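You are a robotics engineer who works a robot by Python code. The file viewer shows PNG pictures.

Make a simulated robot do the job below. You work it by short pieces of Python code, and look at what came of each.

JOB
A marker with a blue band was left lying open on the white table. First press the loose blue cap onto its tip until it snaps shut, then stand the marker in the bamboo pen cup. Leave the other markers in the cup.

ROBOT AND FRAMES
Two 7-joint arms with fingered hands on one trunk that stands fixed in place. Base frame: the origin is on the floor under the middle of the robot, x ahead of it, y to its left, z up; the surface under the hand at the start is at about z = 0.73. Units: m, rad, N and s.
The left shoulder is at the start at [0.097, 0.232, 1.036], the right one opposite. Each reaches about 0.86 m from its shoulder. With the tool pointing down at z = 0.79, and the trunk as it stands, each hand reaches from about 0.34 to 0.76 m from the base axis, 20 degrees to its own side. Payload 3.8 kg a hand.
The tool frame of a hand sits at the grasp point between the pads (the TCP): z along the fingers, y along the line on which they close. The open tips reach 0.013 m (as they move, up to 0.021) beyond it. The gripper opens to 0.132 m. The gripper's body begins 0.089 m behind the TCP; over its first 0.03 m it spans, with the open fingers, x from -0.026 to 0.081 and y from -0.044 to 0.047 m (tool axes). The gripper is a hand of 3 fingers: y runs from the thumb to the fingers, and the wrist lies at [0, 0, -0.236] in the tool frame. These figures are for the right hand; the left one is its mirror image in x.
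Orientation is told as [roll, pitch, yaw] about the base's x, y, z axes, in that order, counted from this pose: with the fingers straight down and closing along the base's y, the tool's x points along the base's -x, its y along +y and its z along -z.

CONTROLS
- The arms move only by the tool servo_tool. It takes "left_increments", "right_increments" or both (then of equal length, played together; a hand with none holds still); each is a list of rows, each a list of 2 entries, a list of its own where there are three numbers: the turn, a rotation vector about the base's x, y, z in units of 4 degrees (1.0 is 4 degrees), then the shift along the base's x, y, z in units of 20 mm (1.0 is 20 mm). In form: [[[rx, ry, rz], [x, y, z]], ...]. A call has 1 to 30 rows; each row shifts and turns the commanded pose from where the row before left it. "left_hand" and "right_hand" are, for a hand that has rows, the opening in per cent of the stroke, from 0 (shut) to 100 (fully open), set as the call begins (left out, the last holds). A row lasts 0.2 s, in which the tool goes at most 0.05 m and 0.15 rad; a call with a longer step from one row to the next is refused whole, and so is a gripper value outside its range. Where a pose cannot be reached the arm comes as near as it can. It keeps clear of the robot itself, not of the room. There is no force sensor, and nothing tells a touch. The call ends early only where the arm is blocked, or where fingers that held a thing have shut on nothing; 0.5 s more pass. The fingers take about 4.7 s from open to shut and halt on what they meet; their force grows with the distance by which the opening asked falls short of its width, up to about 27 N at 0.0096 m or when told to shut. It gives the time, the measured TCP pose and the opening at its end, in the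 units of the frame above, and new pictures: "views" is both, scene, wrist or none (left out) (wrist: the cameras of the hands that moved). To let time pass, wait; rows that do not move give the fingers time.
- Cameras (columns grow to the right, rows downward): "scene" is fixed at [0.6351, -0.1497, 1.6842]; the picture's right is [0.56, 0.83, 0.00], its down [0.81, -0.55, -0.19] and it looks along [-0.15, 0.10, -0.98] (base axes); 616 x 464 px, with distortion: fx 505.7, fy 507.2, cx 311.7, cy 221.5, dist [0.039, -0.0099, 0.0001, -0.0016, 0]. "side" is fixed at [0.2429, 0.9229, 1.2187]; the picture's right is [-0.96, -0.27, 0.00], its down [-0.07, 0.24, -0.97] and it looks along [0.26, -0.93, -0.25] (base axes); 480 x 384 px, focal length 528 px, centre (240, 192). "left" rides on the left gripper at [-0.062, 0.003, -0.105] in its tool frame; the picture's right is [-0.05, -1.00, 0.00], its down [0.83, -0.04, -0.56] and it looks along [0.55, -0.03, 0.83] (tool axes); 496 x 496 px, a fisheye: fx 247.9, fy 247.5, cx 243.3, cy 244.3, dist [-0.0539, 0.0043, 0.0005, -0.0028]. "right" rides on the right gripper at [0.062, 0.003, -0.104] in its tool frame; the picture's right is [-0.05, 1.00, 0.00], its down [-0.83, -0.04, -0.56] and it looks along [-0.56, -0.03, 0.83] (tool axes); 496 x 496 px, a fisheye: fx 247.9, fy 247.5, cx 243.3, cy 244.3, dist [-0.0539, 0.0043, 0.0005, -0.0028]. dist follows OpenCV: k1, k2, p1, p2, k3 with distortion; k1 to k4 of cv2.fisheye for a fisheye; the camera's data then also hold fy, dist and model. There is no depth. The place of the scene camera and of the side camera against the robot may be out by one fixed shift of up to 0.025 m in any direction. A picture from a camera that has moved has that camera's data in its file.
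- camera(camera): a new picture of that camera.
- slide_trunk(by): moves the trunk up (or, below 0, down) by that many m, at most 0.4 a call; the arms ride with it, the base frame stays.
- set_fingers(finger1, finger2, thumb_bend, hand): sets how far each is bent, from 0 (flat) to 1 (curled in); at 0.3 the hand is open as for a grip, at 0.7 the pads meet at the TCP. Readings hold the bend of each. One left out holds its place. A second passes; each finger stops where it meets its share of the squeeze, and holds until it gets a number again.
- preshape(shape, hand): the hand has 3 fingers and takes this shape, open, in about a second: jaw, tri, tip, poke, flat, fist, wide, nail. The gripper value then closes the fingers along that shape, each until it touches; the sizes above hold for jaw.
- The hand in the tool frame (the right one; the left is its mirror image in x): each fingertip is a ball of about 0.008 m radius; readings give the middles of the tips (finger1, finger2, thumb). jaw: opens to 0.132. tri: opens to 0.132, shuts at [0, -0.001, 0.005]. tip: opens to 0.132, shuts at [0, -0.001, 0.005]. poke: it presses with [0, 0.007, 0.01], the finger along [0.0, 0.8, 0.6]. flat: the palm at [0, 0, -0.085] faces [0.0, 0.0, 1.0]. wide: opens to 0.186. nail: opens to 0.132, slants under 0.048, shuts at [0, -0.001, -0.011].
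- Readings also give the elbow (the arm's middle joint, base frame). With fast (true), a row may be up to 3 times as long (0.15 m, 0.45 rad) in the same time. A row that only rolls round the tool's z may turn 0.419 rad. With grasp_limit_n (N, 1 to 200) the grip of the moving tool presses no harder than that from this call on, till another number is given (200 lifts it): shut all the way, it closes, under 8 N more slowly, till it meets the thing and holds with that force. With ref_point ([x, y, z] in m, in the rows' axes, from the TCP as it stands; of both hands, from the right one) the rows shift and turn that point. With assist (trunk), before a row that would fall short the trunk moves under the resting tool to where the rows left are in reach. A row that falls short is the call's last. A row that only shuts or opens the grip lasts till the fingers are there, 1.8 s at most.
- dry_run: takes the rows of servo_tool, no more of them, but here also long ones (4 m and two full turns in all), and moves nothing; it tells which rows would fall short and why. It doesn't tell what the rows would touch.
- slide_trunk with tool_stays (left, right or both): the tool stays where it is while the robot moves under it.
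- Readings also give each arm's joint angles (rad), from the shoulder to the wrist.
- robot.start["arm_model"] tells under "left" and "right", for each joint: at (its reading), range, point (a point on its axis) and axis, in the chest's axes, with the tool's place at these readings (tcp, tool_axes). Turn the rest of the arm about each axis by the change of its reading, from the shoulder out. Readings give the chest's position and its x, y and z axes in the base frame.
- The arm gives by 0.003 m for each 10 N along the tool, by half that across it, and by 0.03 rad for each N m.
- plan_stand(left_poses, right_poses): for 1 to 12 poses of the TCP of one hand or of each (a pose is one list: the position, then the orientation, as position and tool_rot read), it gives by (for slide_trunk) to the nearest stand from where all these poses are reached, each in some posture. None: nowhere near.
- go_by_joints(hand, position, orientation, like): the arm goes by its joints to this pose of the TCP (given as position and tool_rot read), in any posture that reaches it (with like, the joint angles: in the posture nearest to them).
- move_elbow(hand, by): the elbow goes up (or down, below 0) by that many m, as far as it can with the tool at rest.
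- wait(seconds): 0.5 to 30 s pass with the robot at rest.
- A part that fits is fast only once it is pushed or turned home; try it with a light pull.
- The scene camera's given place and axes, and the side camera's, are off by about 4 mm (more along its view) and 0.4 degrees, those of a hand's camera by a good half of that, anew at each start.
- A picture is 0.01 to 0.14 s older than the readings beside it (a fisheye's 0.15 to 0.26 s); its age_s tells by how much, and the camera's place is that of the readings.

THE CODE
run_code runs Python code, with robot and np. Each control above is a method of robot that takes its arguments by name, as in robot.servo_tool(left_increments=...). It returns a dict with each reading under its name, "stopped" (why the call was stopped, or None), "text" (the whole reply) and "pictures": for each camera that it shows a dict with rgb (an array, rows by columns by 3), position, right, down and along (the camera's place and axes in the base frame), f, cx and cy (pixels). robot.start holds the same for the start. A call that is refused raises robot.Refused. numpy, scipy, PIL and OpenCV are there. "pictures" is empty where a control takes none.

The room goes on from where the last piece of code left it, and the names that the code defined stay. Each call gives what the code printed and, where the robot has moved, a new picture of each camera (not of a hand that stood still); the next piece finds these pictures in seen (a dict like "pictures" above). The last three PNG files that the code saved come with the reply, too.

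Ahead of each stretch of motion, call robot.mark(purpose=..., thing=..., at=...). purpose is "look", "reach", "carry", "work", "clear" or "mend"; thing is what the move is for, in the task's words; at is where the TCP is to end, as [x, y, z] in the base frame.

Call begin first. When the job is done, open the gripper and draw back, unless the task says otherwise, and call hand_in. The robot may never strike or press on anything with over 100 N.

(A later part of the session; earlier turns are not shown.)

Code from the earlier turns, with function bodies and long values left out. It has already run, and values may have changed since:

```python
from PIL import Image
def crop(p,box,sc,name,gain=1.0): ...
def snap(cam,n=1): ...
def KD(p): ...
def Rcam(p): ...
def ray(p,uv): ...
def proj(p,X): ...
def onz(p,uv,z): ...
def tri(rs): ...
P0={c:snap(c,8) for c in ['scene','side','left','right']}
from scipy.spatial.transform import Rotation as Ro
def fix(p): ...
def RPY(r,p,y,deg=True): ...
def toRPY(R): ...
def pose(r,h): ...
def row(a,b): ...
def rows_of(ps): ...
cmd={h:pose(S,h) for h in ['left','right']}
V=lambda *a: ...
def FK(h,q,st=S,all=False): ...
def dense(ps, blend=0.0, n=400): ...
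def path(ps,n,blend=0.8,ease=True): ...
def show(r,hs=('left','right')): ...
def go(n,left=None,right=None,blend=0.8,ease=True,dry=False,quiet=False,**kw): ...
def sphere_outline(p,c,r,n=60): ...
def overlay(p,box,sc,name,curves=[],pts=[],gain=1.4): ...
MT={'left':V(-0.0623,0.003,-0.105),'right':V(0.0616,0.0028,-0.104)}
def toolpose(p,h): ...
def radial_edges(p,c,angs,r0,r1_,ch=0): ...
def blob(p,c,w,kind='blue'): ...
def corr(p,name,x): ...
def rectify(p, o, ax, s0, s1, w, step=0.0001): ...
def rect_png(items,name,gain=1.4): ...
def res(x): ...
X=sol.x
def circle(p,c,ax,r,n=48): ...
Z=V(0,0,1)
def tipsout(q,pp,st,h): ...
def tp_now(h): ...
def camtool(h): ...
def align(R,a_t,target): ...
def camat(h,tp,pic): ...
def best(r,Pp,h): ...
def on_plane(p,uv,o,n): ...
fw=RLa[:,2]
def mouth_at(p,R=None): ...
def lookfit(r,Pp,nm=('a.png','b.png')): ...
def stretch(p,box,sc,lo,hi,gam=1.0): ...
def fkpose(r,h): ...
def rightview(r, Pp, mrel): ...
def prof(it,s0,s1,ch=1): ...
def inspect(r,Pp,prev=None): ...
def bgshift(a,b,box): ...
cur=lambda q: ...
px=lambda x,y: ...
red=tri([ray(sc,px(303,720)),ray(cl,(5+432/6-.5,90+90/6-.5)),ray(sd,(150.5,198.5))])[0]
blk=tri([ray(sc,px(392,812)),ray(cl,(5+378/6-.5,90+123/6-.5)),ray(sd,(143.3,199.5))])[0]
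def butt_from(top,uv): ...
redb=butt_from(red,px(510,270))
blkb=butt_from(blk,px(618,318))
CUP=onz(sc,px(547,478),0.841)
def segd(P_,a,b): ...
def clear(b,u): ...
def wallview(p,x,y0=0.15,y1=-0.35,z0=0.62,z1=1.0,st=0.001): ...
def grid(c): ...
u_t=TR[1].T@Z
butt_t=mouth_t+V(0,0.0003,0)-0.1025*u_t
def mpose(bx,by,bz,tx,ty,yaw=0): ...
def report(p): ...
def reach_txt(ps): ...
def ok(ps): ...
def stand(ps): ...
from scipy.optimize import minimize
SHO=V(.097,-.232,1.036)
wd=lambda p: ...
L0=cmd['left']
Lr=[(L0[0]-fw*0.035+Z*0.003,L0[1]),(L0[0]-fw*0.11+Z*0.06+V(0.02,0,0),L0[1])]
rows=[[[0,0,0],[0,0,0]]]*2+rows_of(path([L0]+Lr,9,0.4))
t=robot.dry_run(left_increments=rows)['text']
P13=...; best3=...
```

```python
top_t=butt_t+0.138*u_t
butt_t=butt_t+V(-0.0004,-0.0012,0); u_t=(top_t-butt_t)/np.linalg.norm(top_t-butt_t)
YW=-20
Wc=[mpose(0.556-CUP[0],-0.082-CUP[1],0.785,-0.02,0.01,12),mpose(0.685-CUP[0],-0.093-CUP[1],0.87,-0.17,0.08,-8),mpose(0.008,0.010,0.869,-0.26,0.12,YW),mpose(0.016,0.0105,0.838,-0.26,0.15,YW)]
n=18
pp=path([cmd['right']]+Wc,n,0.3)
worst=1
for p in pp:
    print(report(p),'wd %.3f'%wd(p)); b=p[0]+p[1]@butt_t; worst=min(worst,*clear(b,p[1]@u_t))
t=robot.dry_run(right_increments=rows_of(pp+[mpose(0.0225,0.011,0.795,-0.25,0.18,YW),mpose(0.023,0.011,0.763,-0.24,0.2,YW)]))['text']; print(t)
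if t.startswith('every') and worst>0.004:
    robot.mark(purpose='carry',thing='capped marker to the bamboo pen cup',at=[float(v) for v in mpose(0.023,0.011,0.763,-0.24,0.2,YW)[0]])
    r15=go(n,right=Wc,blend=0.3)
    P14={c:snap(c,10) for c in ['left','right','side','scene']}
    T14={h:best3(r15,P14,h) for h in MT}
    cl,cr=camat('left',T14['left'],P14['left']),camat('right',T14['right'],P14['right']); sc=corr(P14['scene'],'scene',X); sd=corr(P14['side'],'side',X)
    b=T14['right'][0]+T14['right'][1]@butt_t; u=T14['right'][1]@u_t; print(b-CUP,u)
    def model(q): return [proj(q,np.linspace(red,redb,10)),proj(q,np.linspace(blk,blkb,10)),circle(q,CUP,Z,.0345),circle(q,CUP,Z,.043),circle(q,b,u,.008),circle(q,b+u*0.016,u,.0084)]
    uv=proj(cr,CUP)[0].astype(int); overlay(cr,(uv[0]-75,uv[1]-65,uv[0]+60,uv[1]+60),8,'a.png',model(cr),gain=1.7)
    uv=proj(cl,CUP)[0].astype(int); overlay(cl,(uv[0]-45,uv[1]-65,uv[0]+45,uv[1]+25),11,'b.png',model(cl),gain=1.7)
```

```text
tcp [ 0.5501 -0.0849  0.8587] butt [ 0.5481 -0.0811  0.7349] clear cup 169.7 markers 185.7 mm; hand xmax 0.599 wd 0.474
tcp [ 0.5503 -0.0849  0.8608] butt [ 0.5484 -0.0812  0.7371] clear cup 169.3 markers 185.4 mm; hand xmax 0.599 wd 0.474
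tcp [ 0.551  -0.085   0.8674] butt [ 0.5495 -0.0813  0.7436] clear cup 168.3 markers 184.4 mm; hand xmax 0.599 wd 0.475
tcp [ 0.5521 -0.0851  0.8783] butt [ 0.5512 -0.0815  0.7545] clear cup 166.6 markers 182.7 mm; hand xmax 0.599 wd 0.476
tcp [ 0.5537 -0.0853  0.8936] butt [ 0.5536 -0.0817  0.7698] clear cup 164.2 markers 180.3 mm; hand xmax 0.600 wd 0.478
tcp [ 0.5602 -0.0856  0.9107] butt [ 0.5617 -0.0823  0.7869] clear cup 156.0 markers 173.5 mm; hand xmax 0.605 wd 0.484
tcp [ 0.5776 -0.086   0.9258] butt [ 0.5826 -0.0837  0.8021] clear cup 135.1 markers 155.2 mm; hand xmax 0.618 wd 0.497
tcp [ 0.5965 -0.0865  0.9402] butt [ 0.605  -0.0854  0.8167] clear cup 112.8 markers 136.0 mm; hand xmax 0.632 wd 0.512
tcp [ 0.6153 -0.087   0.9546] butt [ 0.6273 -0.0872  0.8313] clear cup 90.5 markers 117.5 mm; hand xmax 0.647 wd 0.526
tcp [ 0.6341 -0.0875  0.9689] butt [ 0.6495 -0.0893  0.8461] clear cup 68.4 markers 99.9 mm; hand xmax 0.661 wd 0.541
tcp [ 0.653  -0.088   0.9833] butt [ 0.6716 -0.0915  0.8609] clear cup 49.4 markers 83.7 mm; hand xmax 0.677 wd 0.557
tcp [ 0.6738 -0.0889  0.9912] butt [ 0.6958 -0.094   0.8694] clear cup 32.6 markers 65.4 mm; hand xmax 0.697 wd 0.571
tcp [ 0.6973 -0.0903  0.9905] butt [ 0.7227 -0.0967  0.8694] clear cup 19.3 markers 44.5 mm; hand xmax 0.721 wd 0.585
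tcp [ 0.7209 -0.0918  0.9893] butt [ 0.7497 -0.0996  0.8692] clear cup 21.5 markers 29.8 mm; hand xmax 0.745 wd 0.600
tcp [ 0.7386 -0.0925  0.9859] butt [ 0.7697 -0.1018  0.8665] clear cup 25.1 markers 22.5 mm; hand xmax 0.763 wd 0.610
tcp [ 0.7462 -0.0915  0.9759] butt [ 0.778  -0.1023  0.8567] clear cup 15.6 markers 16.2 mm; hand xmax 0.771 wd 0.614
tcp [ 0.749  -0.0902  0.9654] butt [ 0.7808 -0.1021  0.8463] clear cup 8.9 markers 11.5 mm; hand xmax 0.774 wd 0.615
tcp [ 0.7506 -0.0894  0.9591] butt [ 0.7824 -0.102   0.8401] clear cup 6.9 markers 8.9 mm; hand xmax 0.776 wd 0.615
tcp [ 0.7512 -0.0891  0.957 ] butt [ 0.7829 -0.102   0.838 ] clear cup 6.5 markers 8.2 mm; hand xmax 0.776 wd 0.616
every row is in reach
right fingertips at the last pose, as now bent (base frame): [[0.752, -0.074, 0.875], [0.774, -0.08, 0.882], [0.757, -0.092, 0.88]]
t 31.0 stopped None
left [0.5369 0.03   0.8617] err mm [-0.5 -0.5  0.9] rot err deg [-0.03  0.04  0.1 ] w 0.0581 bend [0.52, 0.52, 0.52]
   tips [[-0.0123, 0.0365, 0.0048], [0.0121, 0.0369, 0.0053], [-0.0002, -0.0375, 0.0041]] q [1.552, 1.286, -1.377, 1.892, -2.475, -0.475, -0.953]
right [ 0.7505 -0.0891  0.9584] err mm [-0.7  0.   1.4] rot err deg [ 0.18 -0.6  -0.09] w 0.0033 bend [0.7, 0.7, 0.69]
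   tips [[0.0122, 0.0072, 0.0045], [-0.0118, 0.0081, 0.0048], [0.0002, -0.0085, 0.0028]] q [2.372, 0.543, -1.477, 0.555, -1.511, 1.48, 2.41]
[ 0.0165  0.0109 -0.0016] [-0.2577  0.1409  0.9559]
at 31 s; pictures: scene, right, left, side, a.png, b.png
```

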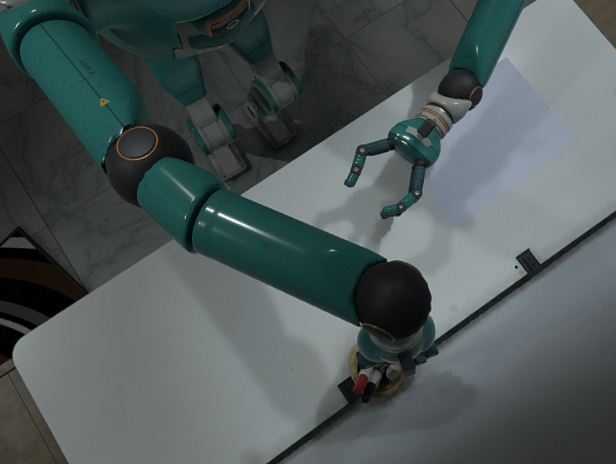

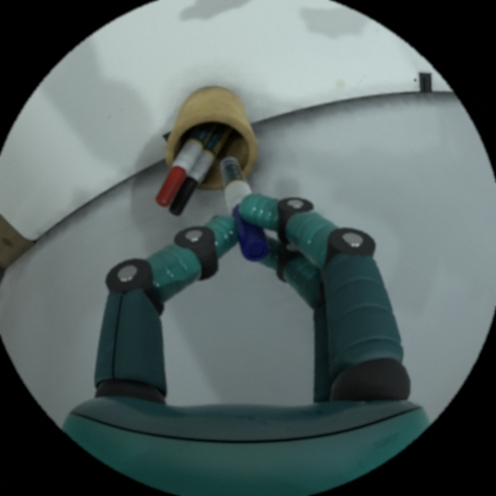

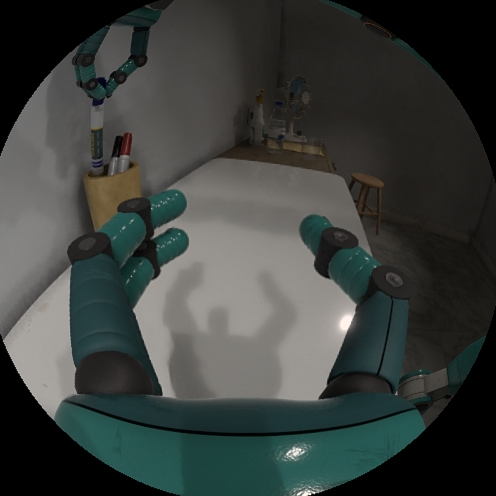

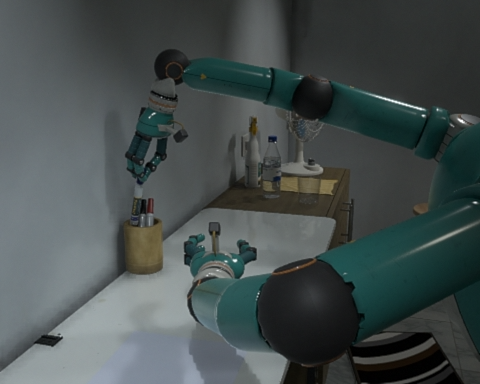

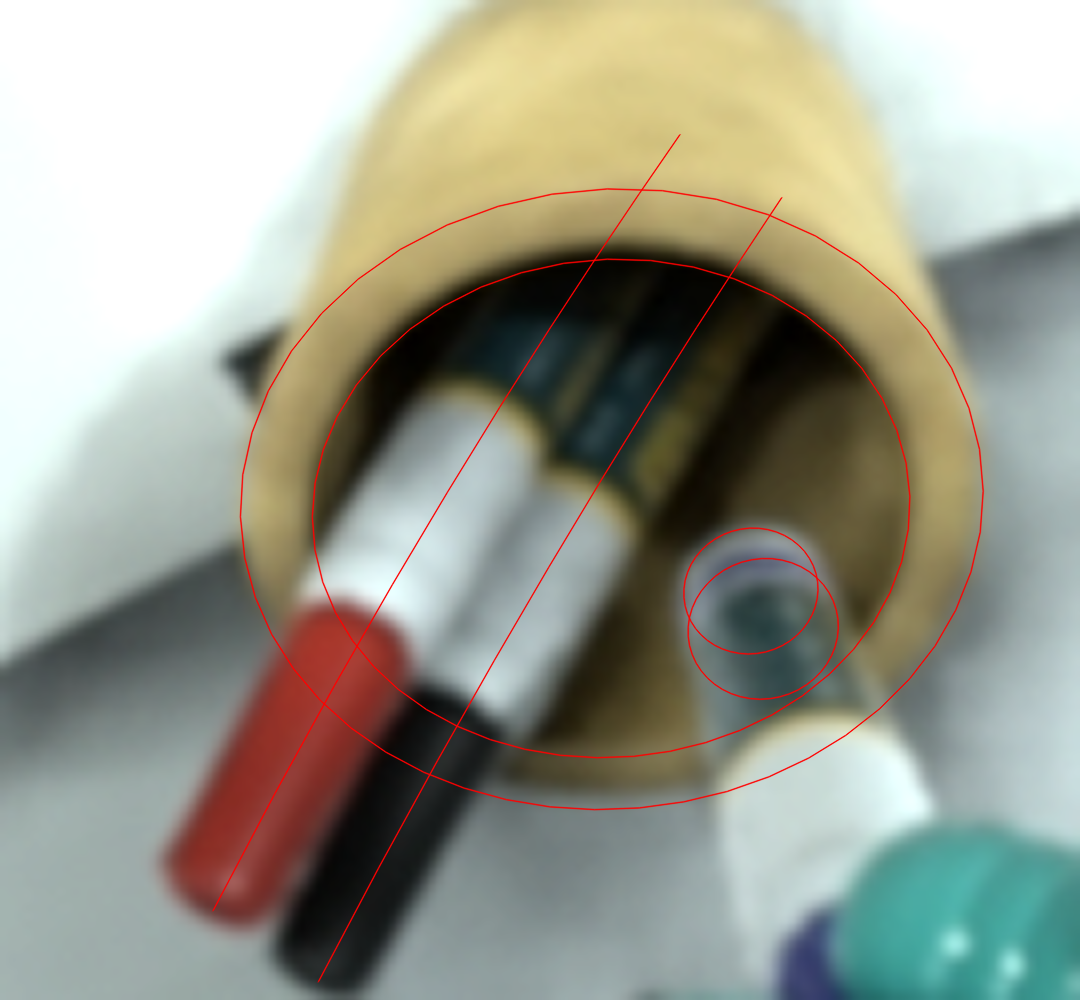

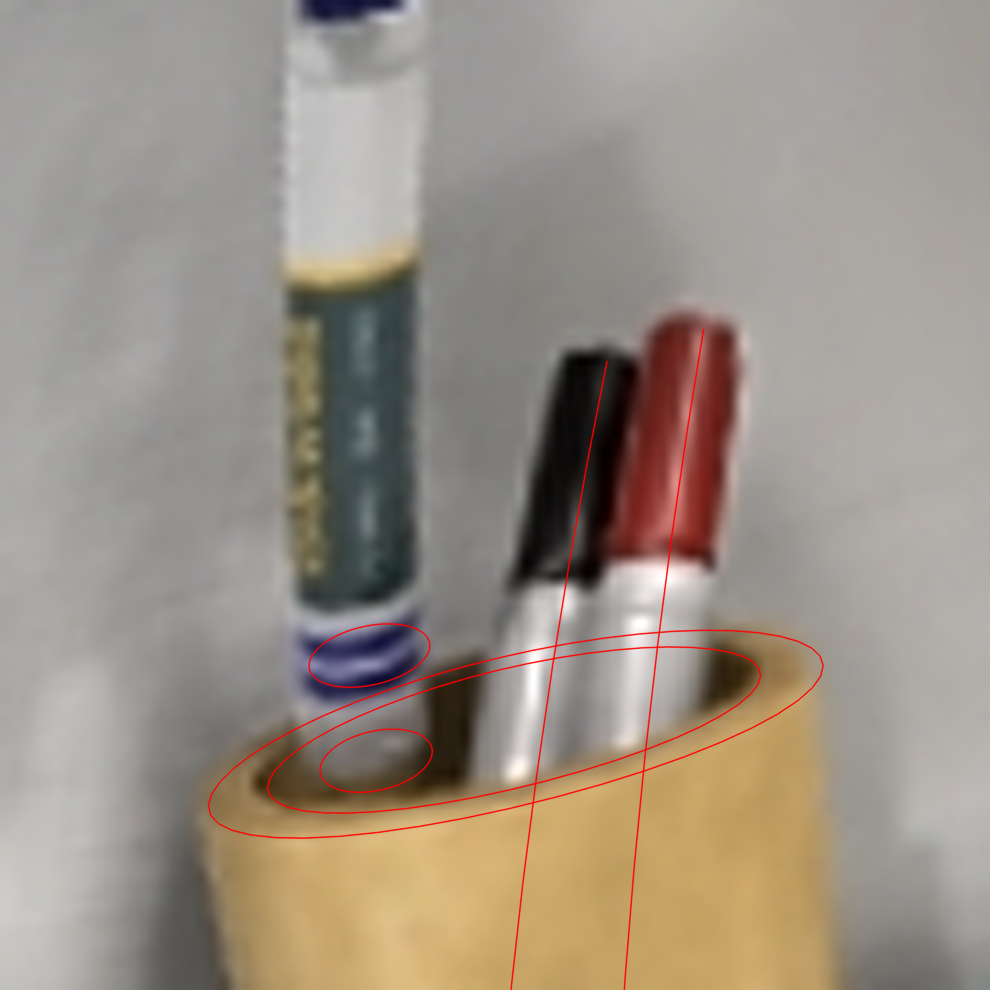

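```python
Wd=[mpose(0.0212,0.0103,0.80,-0.243,0.18,YW),mpose(0.0218,0.0103,0.778,-0.24,0.195,YW)]
for p in Wd: print(report(p),'wd %.3f'%wd(p))
robot.mark(purpose='carry',thing='capped marker down into the bamboo pen cup',at=[float(v) for v in mpose(0.022,0.010,0.763,-0.24,0.2,YW)[0]])
r16=go(8,right=Wd,blend=0.15)
def cuplook(r,withm=True):
    Pp={c:snap(c,10) for c in ['left','right','side','scene']}
    T={h:best3(r,Pp,h) for h in MT}
    cl,cr=camat('left',T['left'],Pp['left']),camat('right',T['right'],Pp['right'])
    b=T['right'][0]+T['right'][1]@butt_t; u=T['right'][1]@u_t; print('butt',b-CUP,b,u)
    def model(q): return [proj(q,np.linspace(red,redb,10)),proj(q,np.linspace(blk,blkb,10)),circle(q,CUP,Z,.0345),circle(q,CUP,Z,.043)]+([circle(q,b,u,.008),circle(q,b+u*0.07,u,.0084)] if withm else [])
    uv=proj(cr,CUP)[0].astype(int); overlay(cr,(uv[0]-95,max(0,uv[1]-80),uv[0]+80,uv[1]+110),6,'a.png',model(cr),gain=2.0)
    Image.fromarray(np.hstack([stretch(q['left'],(65,95,155,225),8,0,170,0.8) for q in (P13,Pp)])).save('b.png')
    print('cup shift px',bgshift(P13['side'],Pp['side'],(118,235,170,280)),'other caps',bgshift(P13['left'],Pp['left'],(112,128,138,160)))
    return Pp
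P15=cuplook(r16)
```

```text
tcp [ 0.7584 -0.0858  0.9191] butt [ 0.7881 -0.1022  0.8   ] clear cup 2.0 markers 0.6 mm; hand xmax 0.784 wd 0.621
tcp [ 0.7594 -0.084   0.8969] butt [ 0.7887 -0.1022  0.778 ] clear cup 1.5 markers -1.6 mm; hand xmax 0.786 wd 0.620
t 33.1 stopped None
left [0.5369 0.0301 0.8617] err mm [-0.5 -0.4  0.9] rot err deg [-0.03  0.04  0.16] w 0.0581 bend [0.52, 0.52, 0.52]
   tips [[-0.0123, 0.0365, 0.0048], [0.0121, 0.0369, 0.0053], [-0.0002, -0.0375, 0.0041]] q [1.552, 1.286, -1.377, 1.892, -2.475, -0.475, -0.953]
right [ 0.7586 -0.0849  0.8987] err mm [-0.8 -0.9  1.8] rot err deg [ 0.27 -0.4   0.  ] w 0.0033 bend [0.7, 0.7, 0.69]
   tips [[0.0122, 0.0072, 0.0045], [-0.0118, 0.0081, 0.0048], [0.0002, -0.0085, 0.0028]] q [2.295, 0.459, -1.504, 0.471, -1.538, 1.428, 2.393]
butt [ 0.0212  0.0106 -0.0612] [ 0.7881 -0.1019  0.7798] [-0.2356  0.1818  0.9547]
cup shift px [ 0.1586 -0.2   ] other caps [-0.0023  0.2519]
at 33 s; pictures: scene, right, side, a.png, b.png
```

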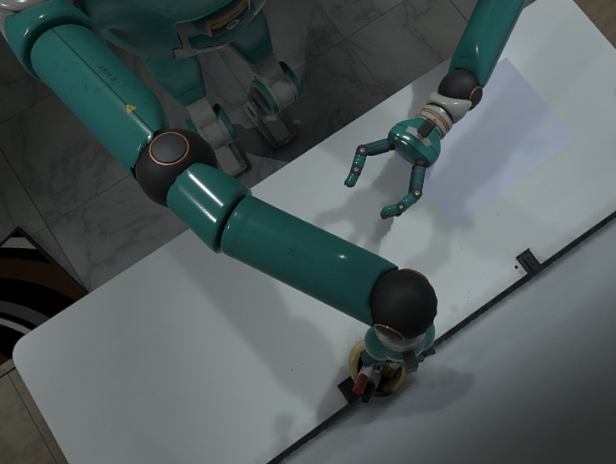

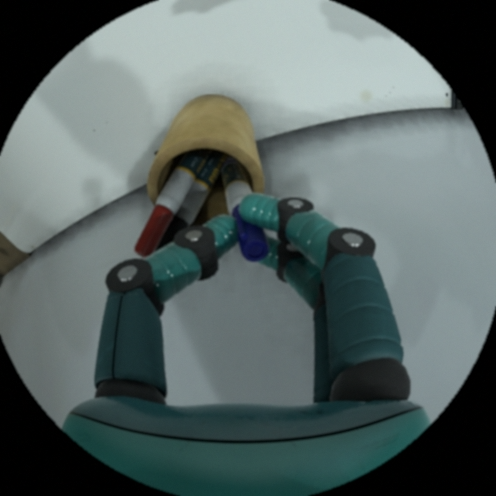

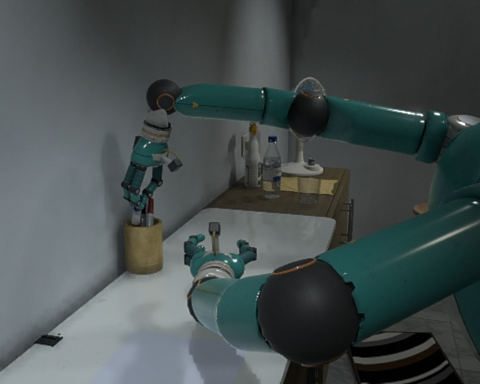

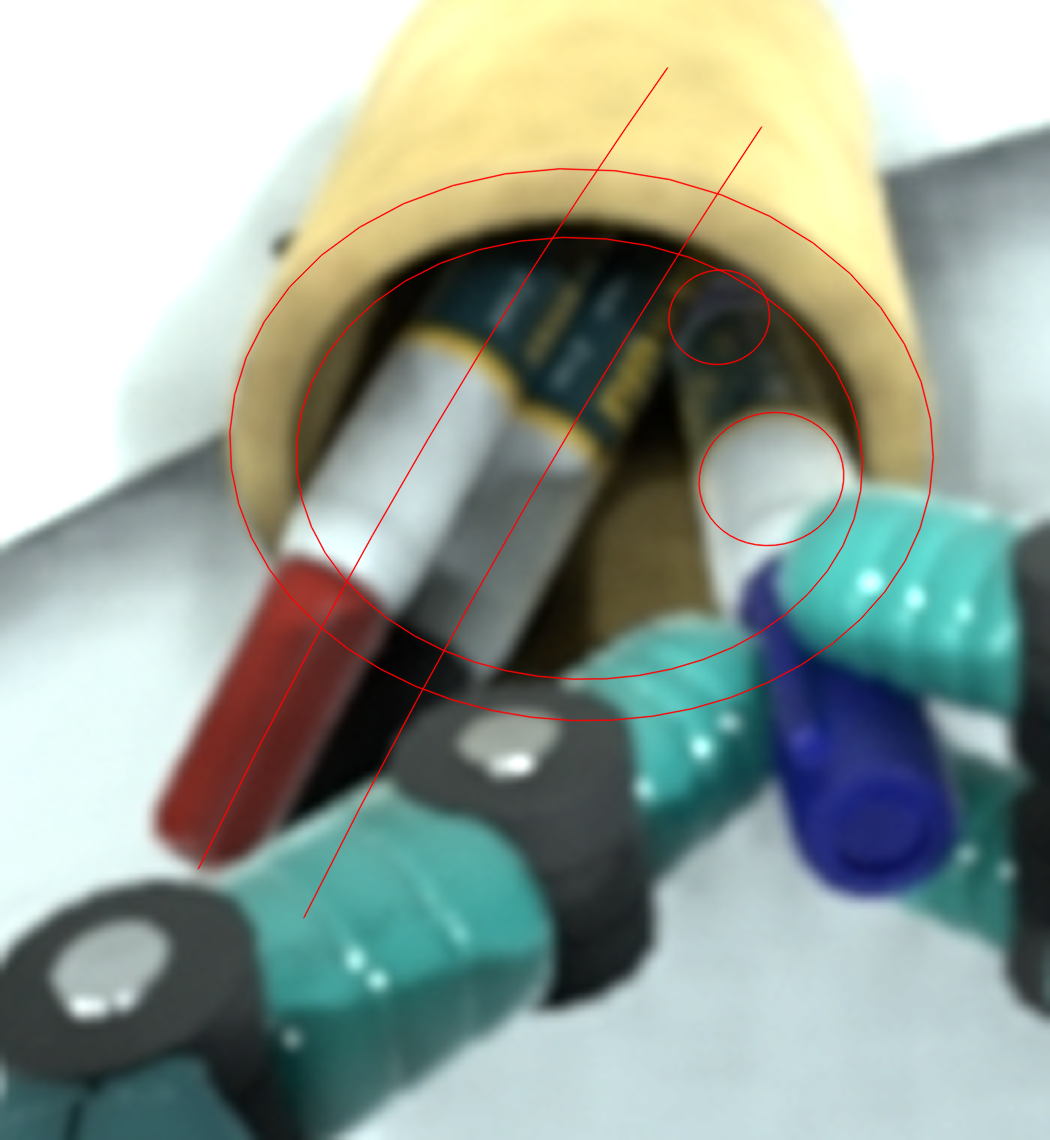

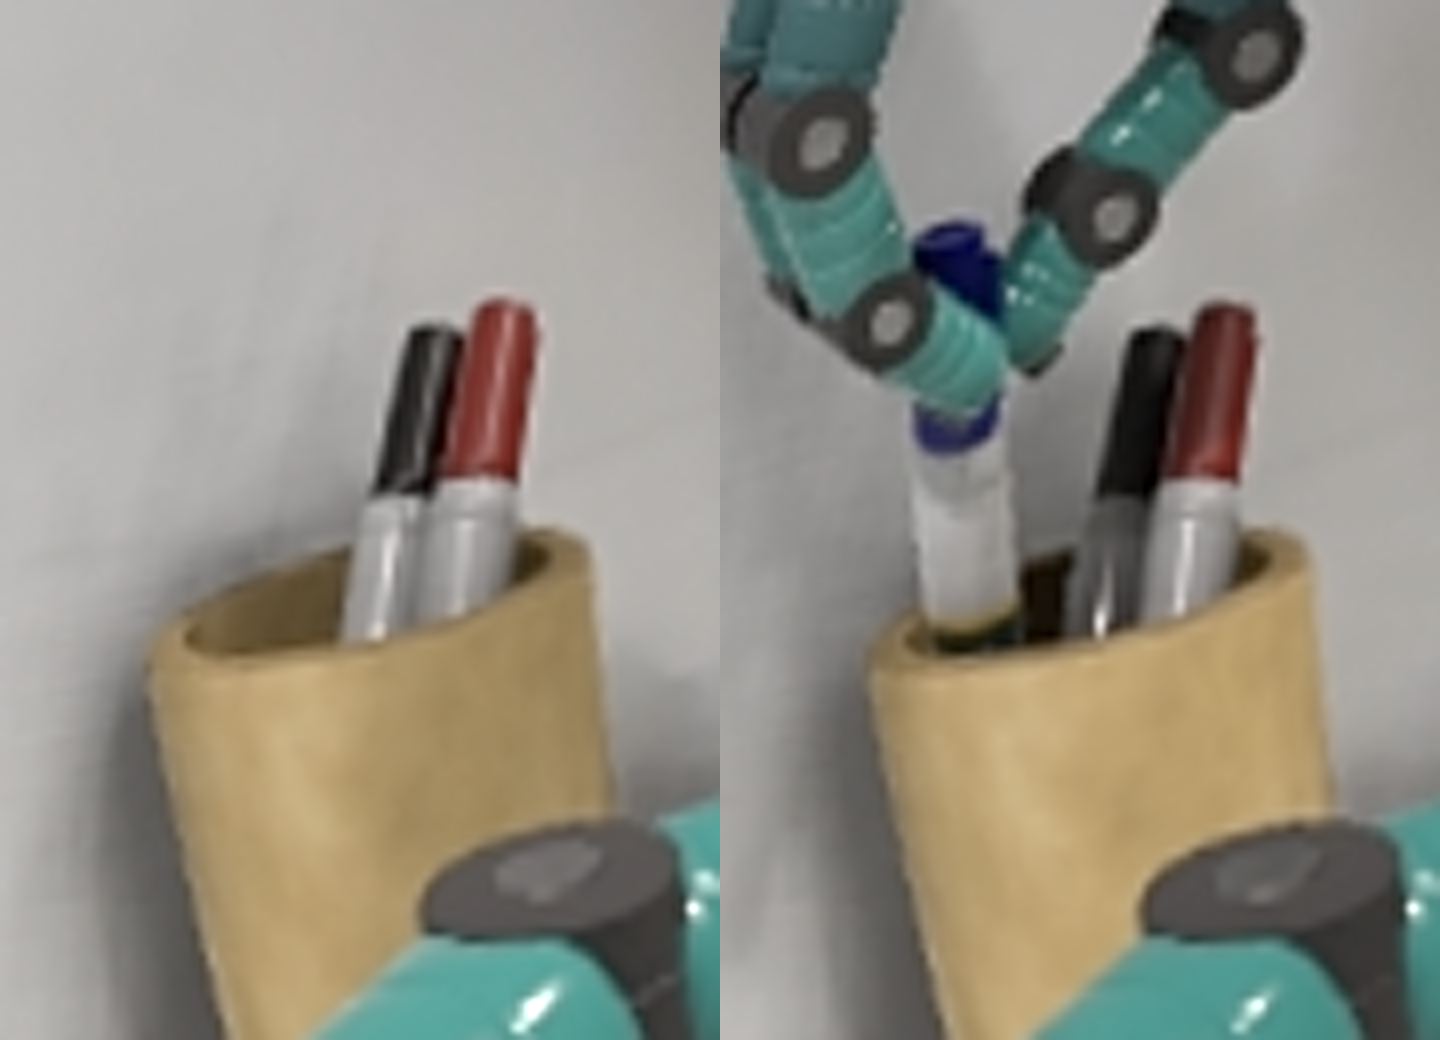

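```python
We=[mpose(0.0224,0.0097,0.7605,-0.235,0.19,YW)]
for p in We: print(report(p),'wd %.3f'%wd(p))
r17=go(4,right=We,blend=0)
P16=cuplook(r17)
```

```text
tcp [ 0.7605 -0.0852  0.8796] butt [ 0.7893 -0.1028  0.7605] clear cup 0.1 markers -3.5 mm; hand xmax 0.787 wd 0.620
t 34.2 stopped None
left [0.5369 0.03   0.8617] err mm [-0.5 -0.5  0.9] rot err deg [-0.09  0.02  0.27] w 0.0581 bend [0.52, 0.52, 0.52]
   tips [[-0.0123, 0.0365, 0.0048], [0.0121, 0.0369, 0.0053], [-0.0002, -0.0375, 0.0041]] q [1.552, 1.286, -1.377, 1.892, -2.475, -0.475, -0.953]
right [ 0.7585 -0.0849  0.8808] err mm [-2.   0.3  1.2] rot err deg [ 0.28 -0.32 -0.5 ] w 0.0032 bend [0.7, 0.7, 0.69]
   tips [[0.0122, 0.0072, 0.0045], [-0.0118, 0.0081, 0.0048], [0.0002, -0.0085, 0.0028]] q [2.269, 0.461, -1.506, 0.482, -1.539, 1.407, 2.407]
butt [ 0.0207  0.0094 -0.0787] [ 0.7876 -0.1031  0.7623] [-0.2284  0.1787  0.957 ]
cup shift px [ 0.1582 -0.1944] other caps [1.638  0.3381]
at 34 s; pictures: scene, right, side, a.png, b.png
```

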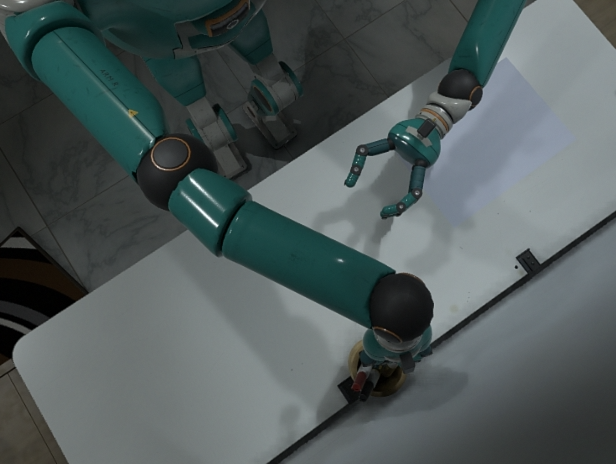

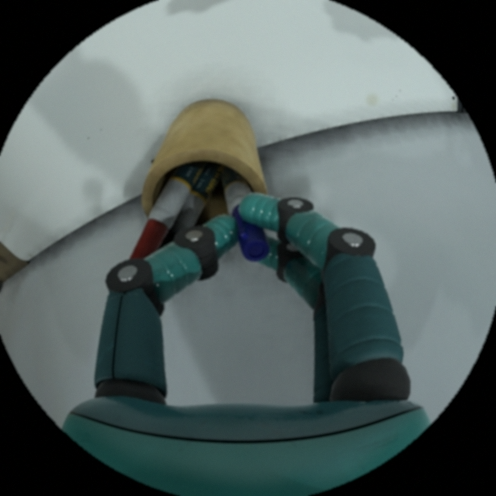

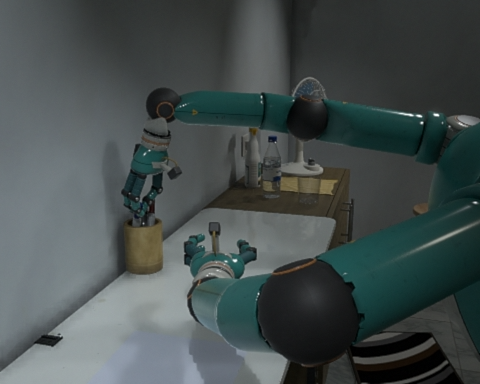

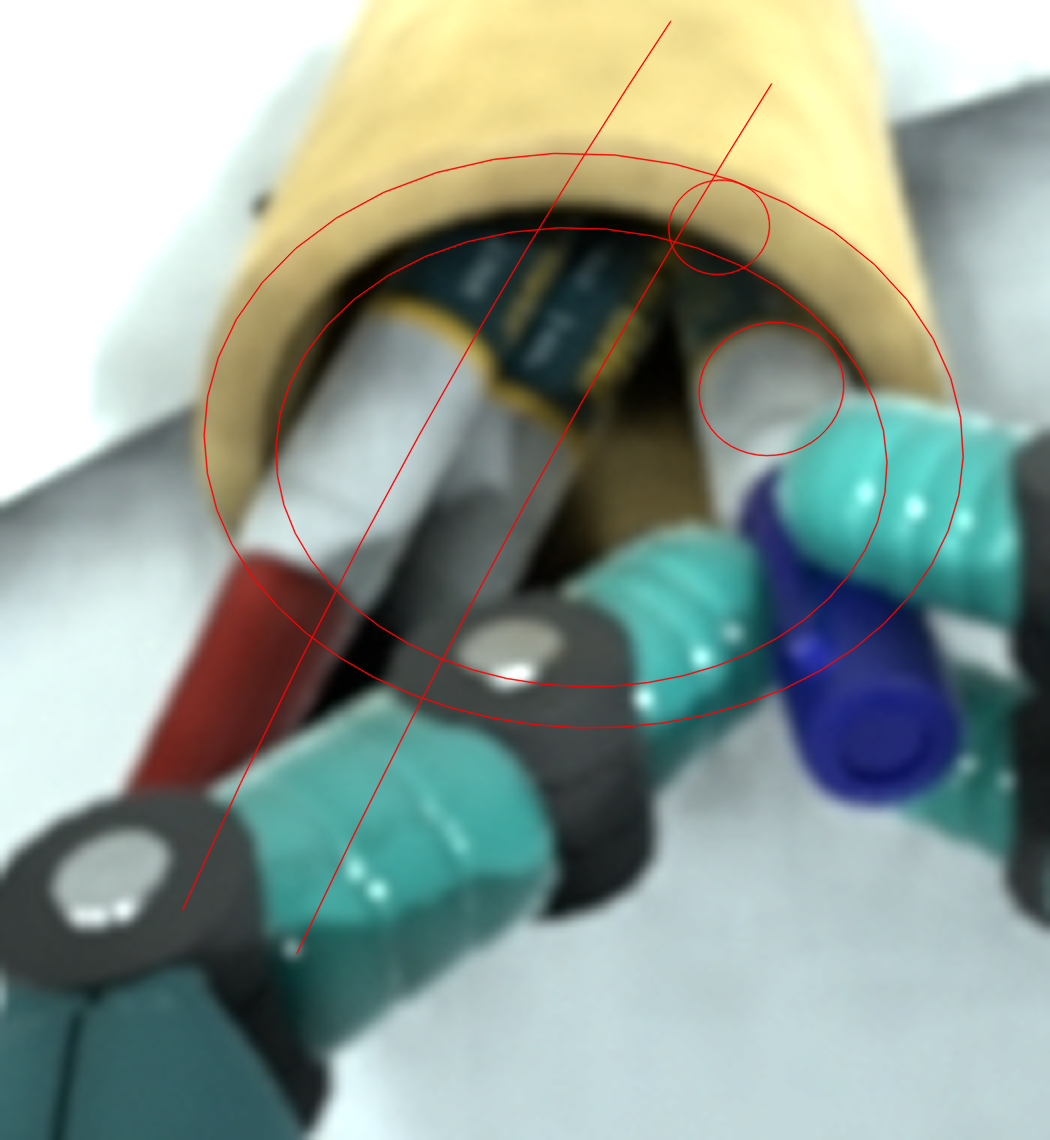

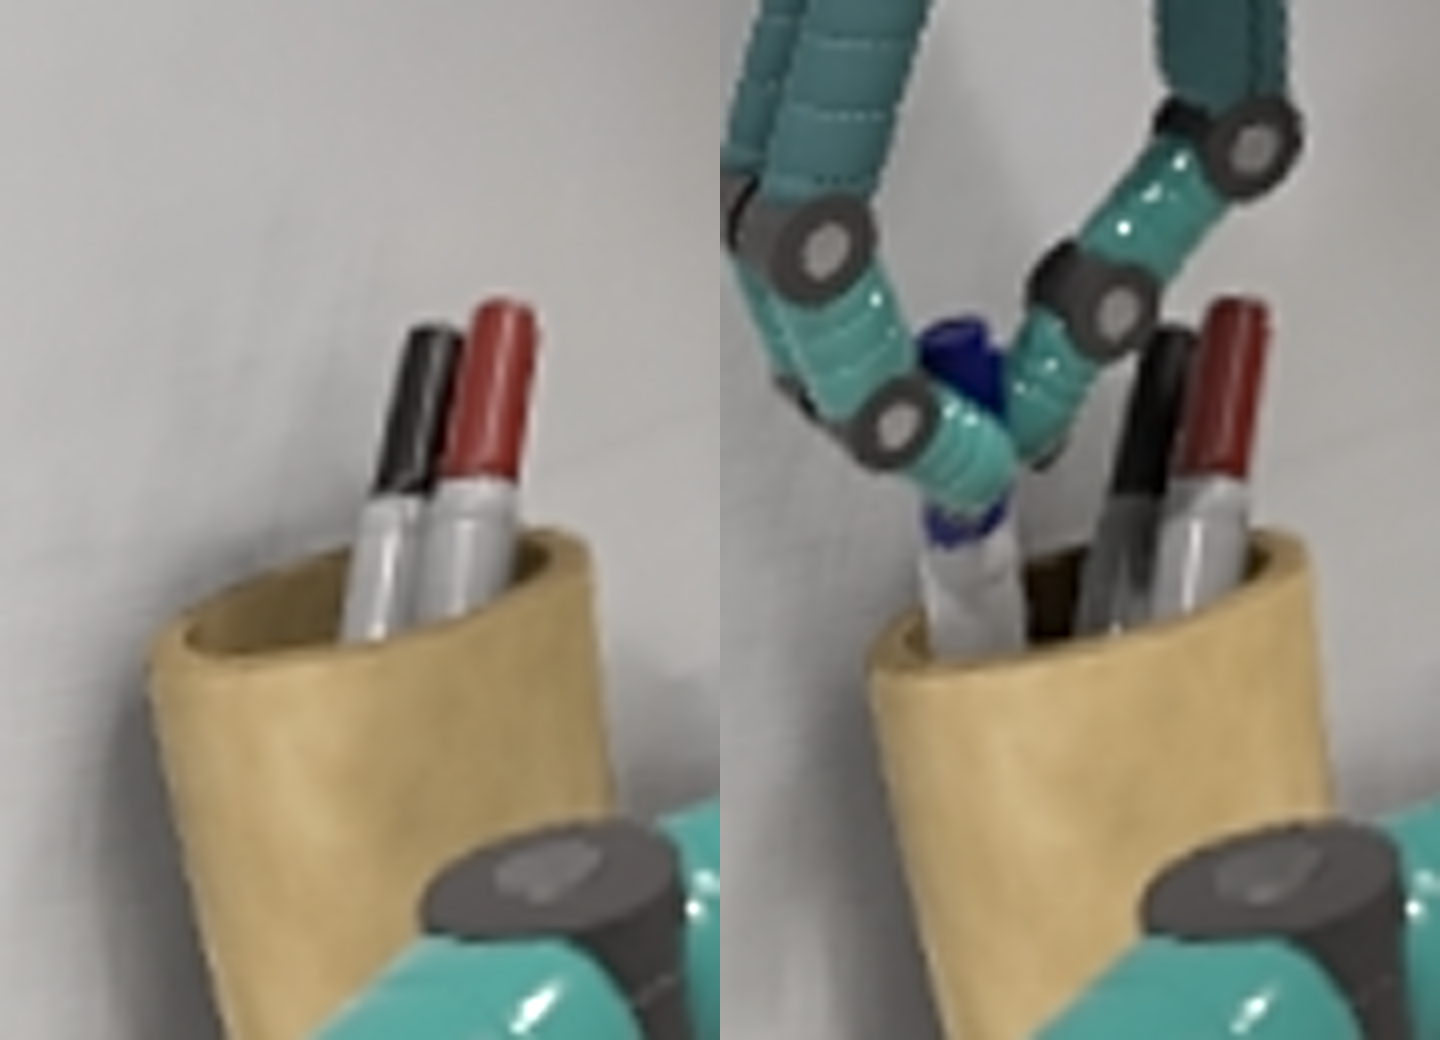

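```python
Rz=cmd['right']
Wr=[(Rz[0]+V(-0.022,0.004,0.05),Rz[1]),(V(0.63,-0.17,1.0),Rz[1])]
rows=[[[0,0,0],[0,0,0]]]*4+rows_of(path([Rz]+Wr,12,0.4))
t=robot.dry_run(right_increments=rows)['text']; print(t)
if t.startswith('every'):
    robot.mark(purpose='clear',thing='marker standing in the bamboo pen cup',at=[float(v) for v in Wr[-1][0]])
    r18=robot.servo_tool(right_increments=rows,right_hand=60); cmd['right']=Wr[-1]; show(r18)
    P17={c:snap(c,8) for c in ['left','right','side','scene']}
    Image.fromarray(np.hstack([stretch(q['scene'],(335,325,425,415),8,0,130,0.7) for q in (P0,P17)])).save('a.png')
    Image.fromarray(np.hstack([stretch(P17['left'],(70,115,155,215),9,0,170,0.8),stretch(P17['side'],(110,182,180,282),9,0,170,0.8)])).save('b.png')
    cr=camat('right',best3(r18,P17,'right'),P17['right']); uv=proj(cr,CUP)[0].astype(int)
    crop(P17['right'],(uv[0]-70,uv[1]-80,uv[0]+70,uv[1]+70),7,'c.png',1.6)
```

```text
every row is in reach
right fingertips at the last pose, as now bent (base frame): [[0.621, -0.161, 0.993], [0.644, -0.167, 1.0], [0.627, -0.18, 0.998]]
t 38.6 stopped None
left [0.5369 0.03   0.8617] err mm [-0.5 -0.5  0.9] rot err deg [-0.04  0.05  0.04] w 0.0581 bend [0.52, 0.52, 0.52]
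   tips [[-0.0123, 0.0365, 0.0048], [0.0121, 0.0369, 0.0053], [-0.0002, -0.0375, 0.0041]] q [1.55, 1.285, -1.377, 1.89, -2.475, -0.476, -0.953]
right [ 0.6289 -0.1705  1.0012] err mm [-1.1 -0.5  1.2] rot err deg [ 0.28 -0.32 -0.5 ] w 0.0775 bend [0.46, 0.46, 0.47]
   tips [[0.0124, 0.0485, 0.0049], [-0.012, 0.0483, 0.0054], [0.0004, -0.0487, 0.0041]] q [2.449, 1.084, -1.466, 1.443, -1.457, 1.602, 2.773]
at 39 s; pictures: scene, right, side, a.png, b.png, c.png
```

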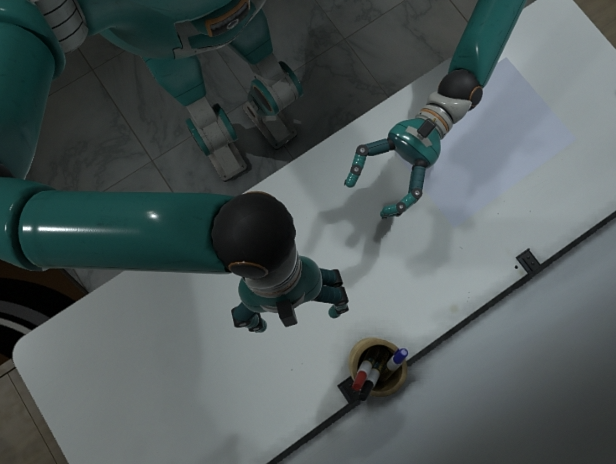

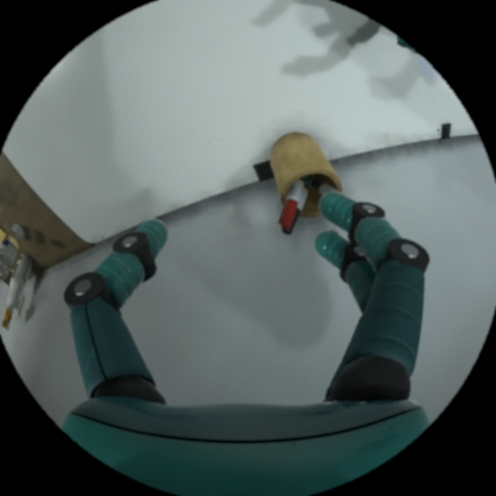

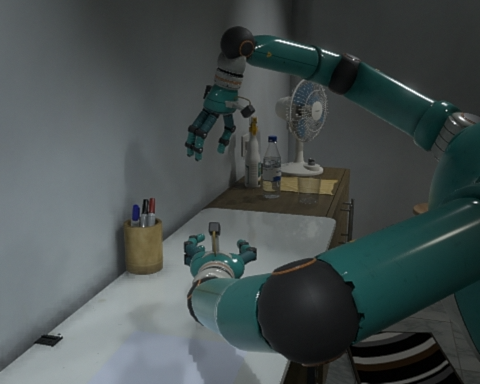

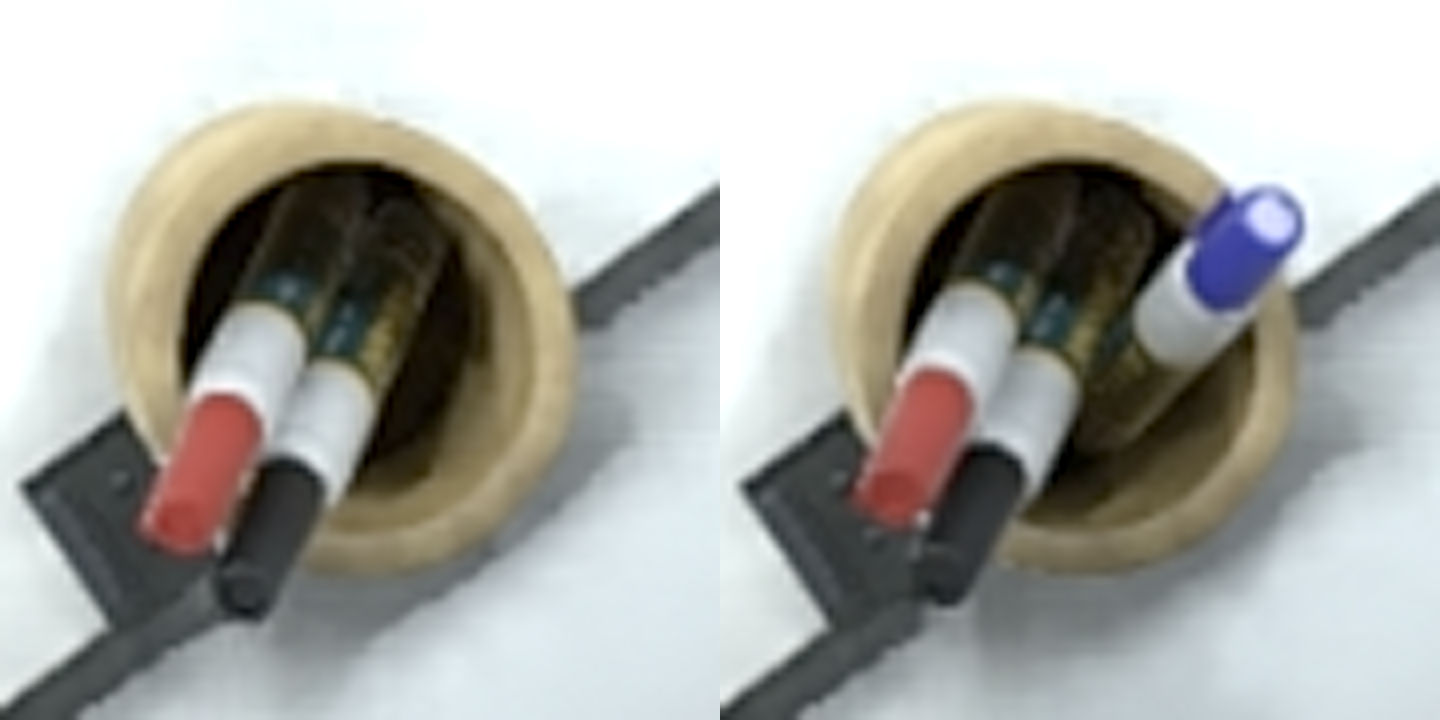

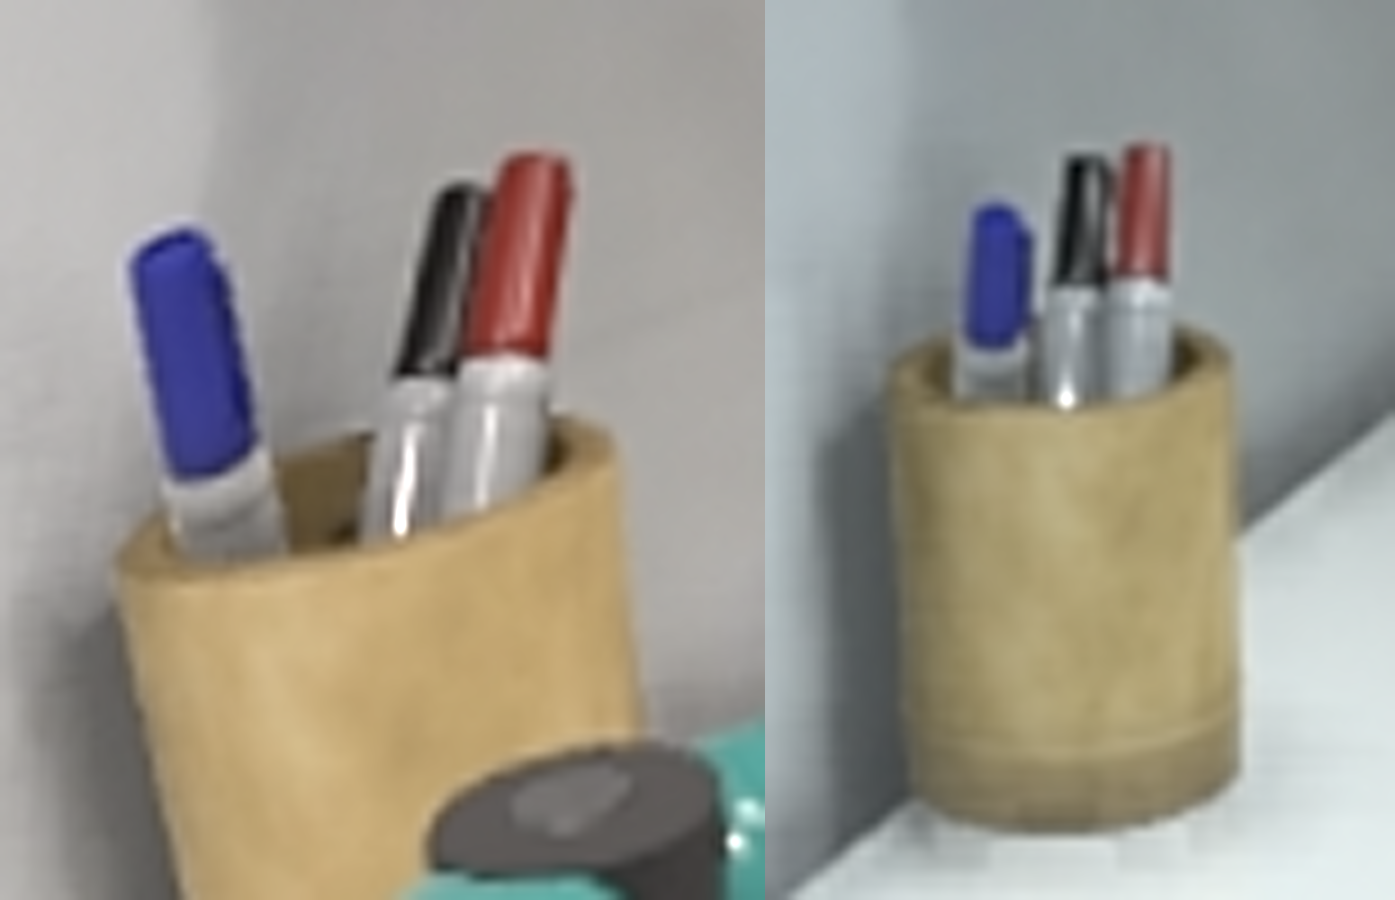

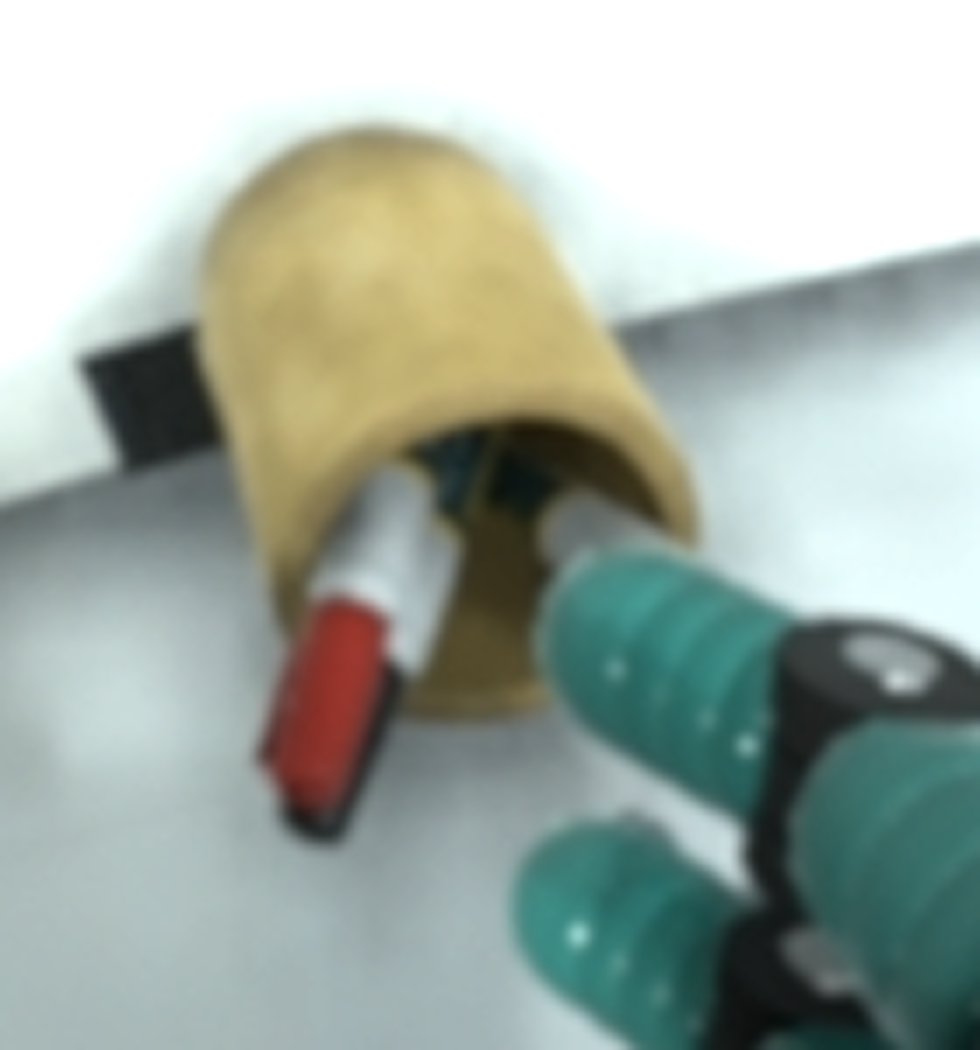

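```python
sc=corr(P17['scene'],'scene',X); sd=corr(P17['side'],'side',X); cl=camat('left',best3(r18,P17,'left'),P17['left'])
tp_,e=tri([ray(sc,(335+(1270-720)/8-.5,325+220/8-.5)),ray(cl,(70+168/9-.5,115+250/9-.5)),ray(sd,(110+(996-765)/9-.5,182+215/9-.5))])
bt=butt_from(tp_,(335+(1110-720)/8-.5,325+410/8-.5))
print('top',tp_,e,'butt',bt,'lean deg',np.degrees(np.arccos((tp_-bt)[2]/np.linalg.norm(tp_-bt))))
q=snap('left',4); print('drift px',bgshift(P17['left'],q,(78,130,145,185)))
```

```text
top [ 0.7618 -0.0714  0.8907] [np.float64(0.0013737323030629679), np.float64(0.0019114758603274871), np.float64(0.0008217544354122778)] butt [ 0.793  -0.1103  0.762 ] lean deg 21.17944807378717
drift px [ 0.0009 -0.0013]
at 39 s; pictures: none, as the robot has not moved
```

Request:
hand_in()

```text
Handed in.
```

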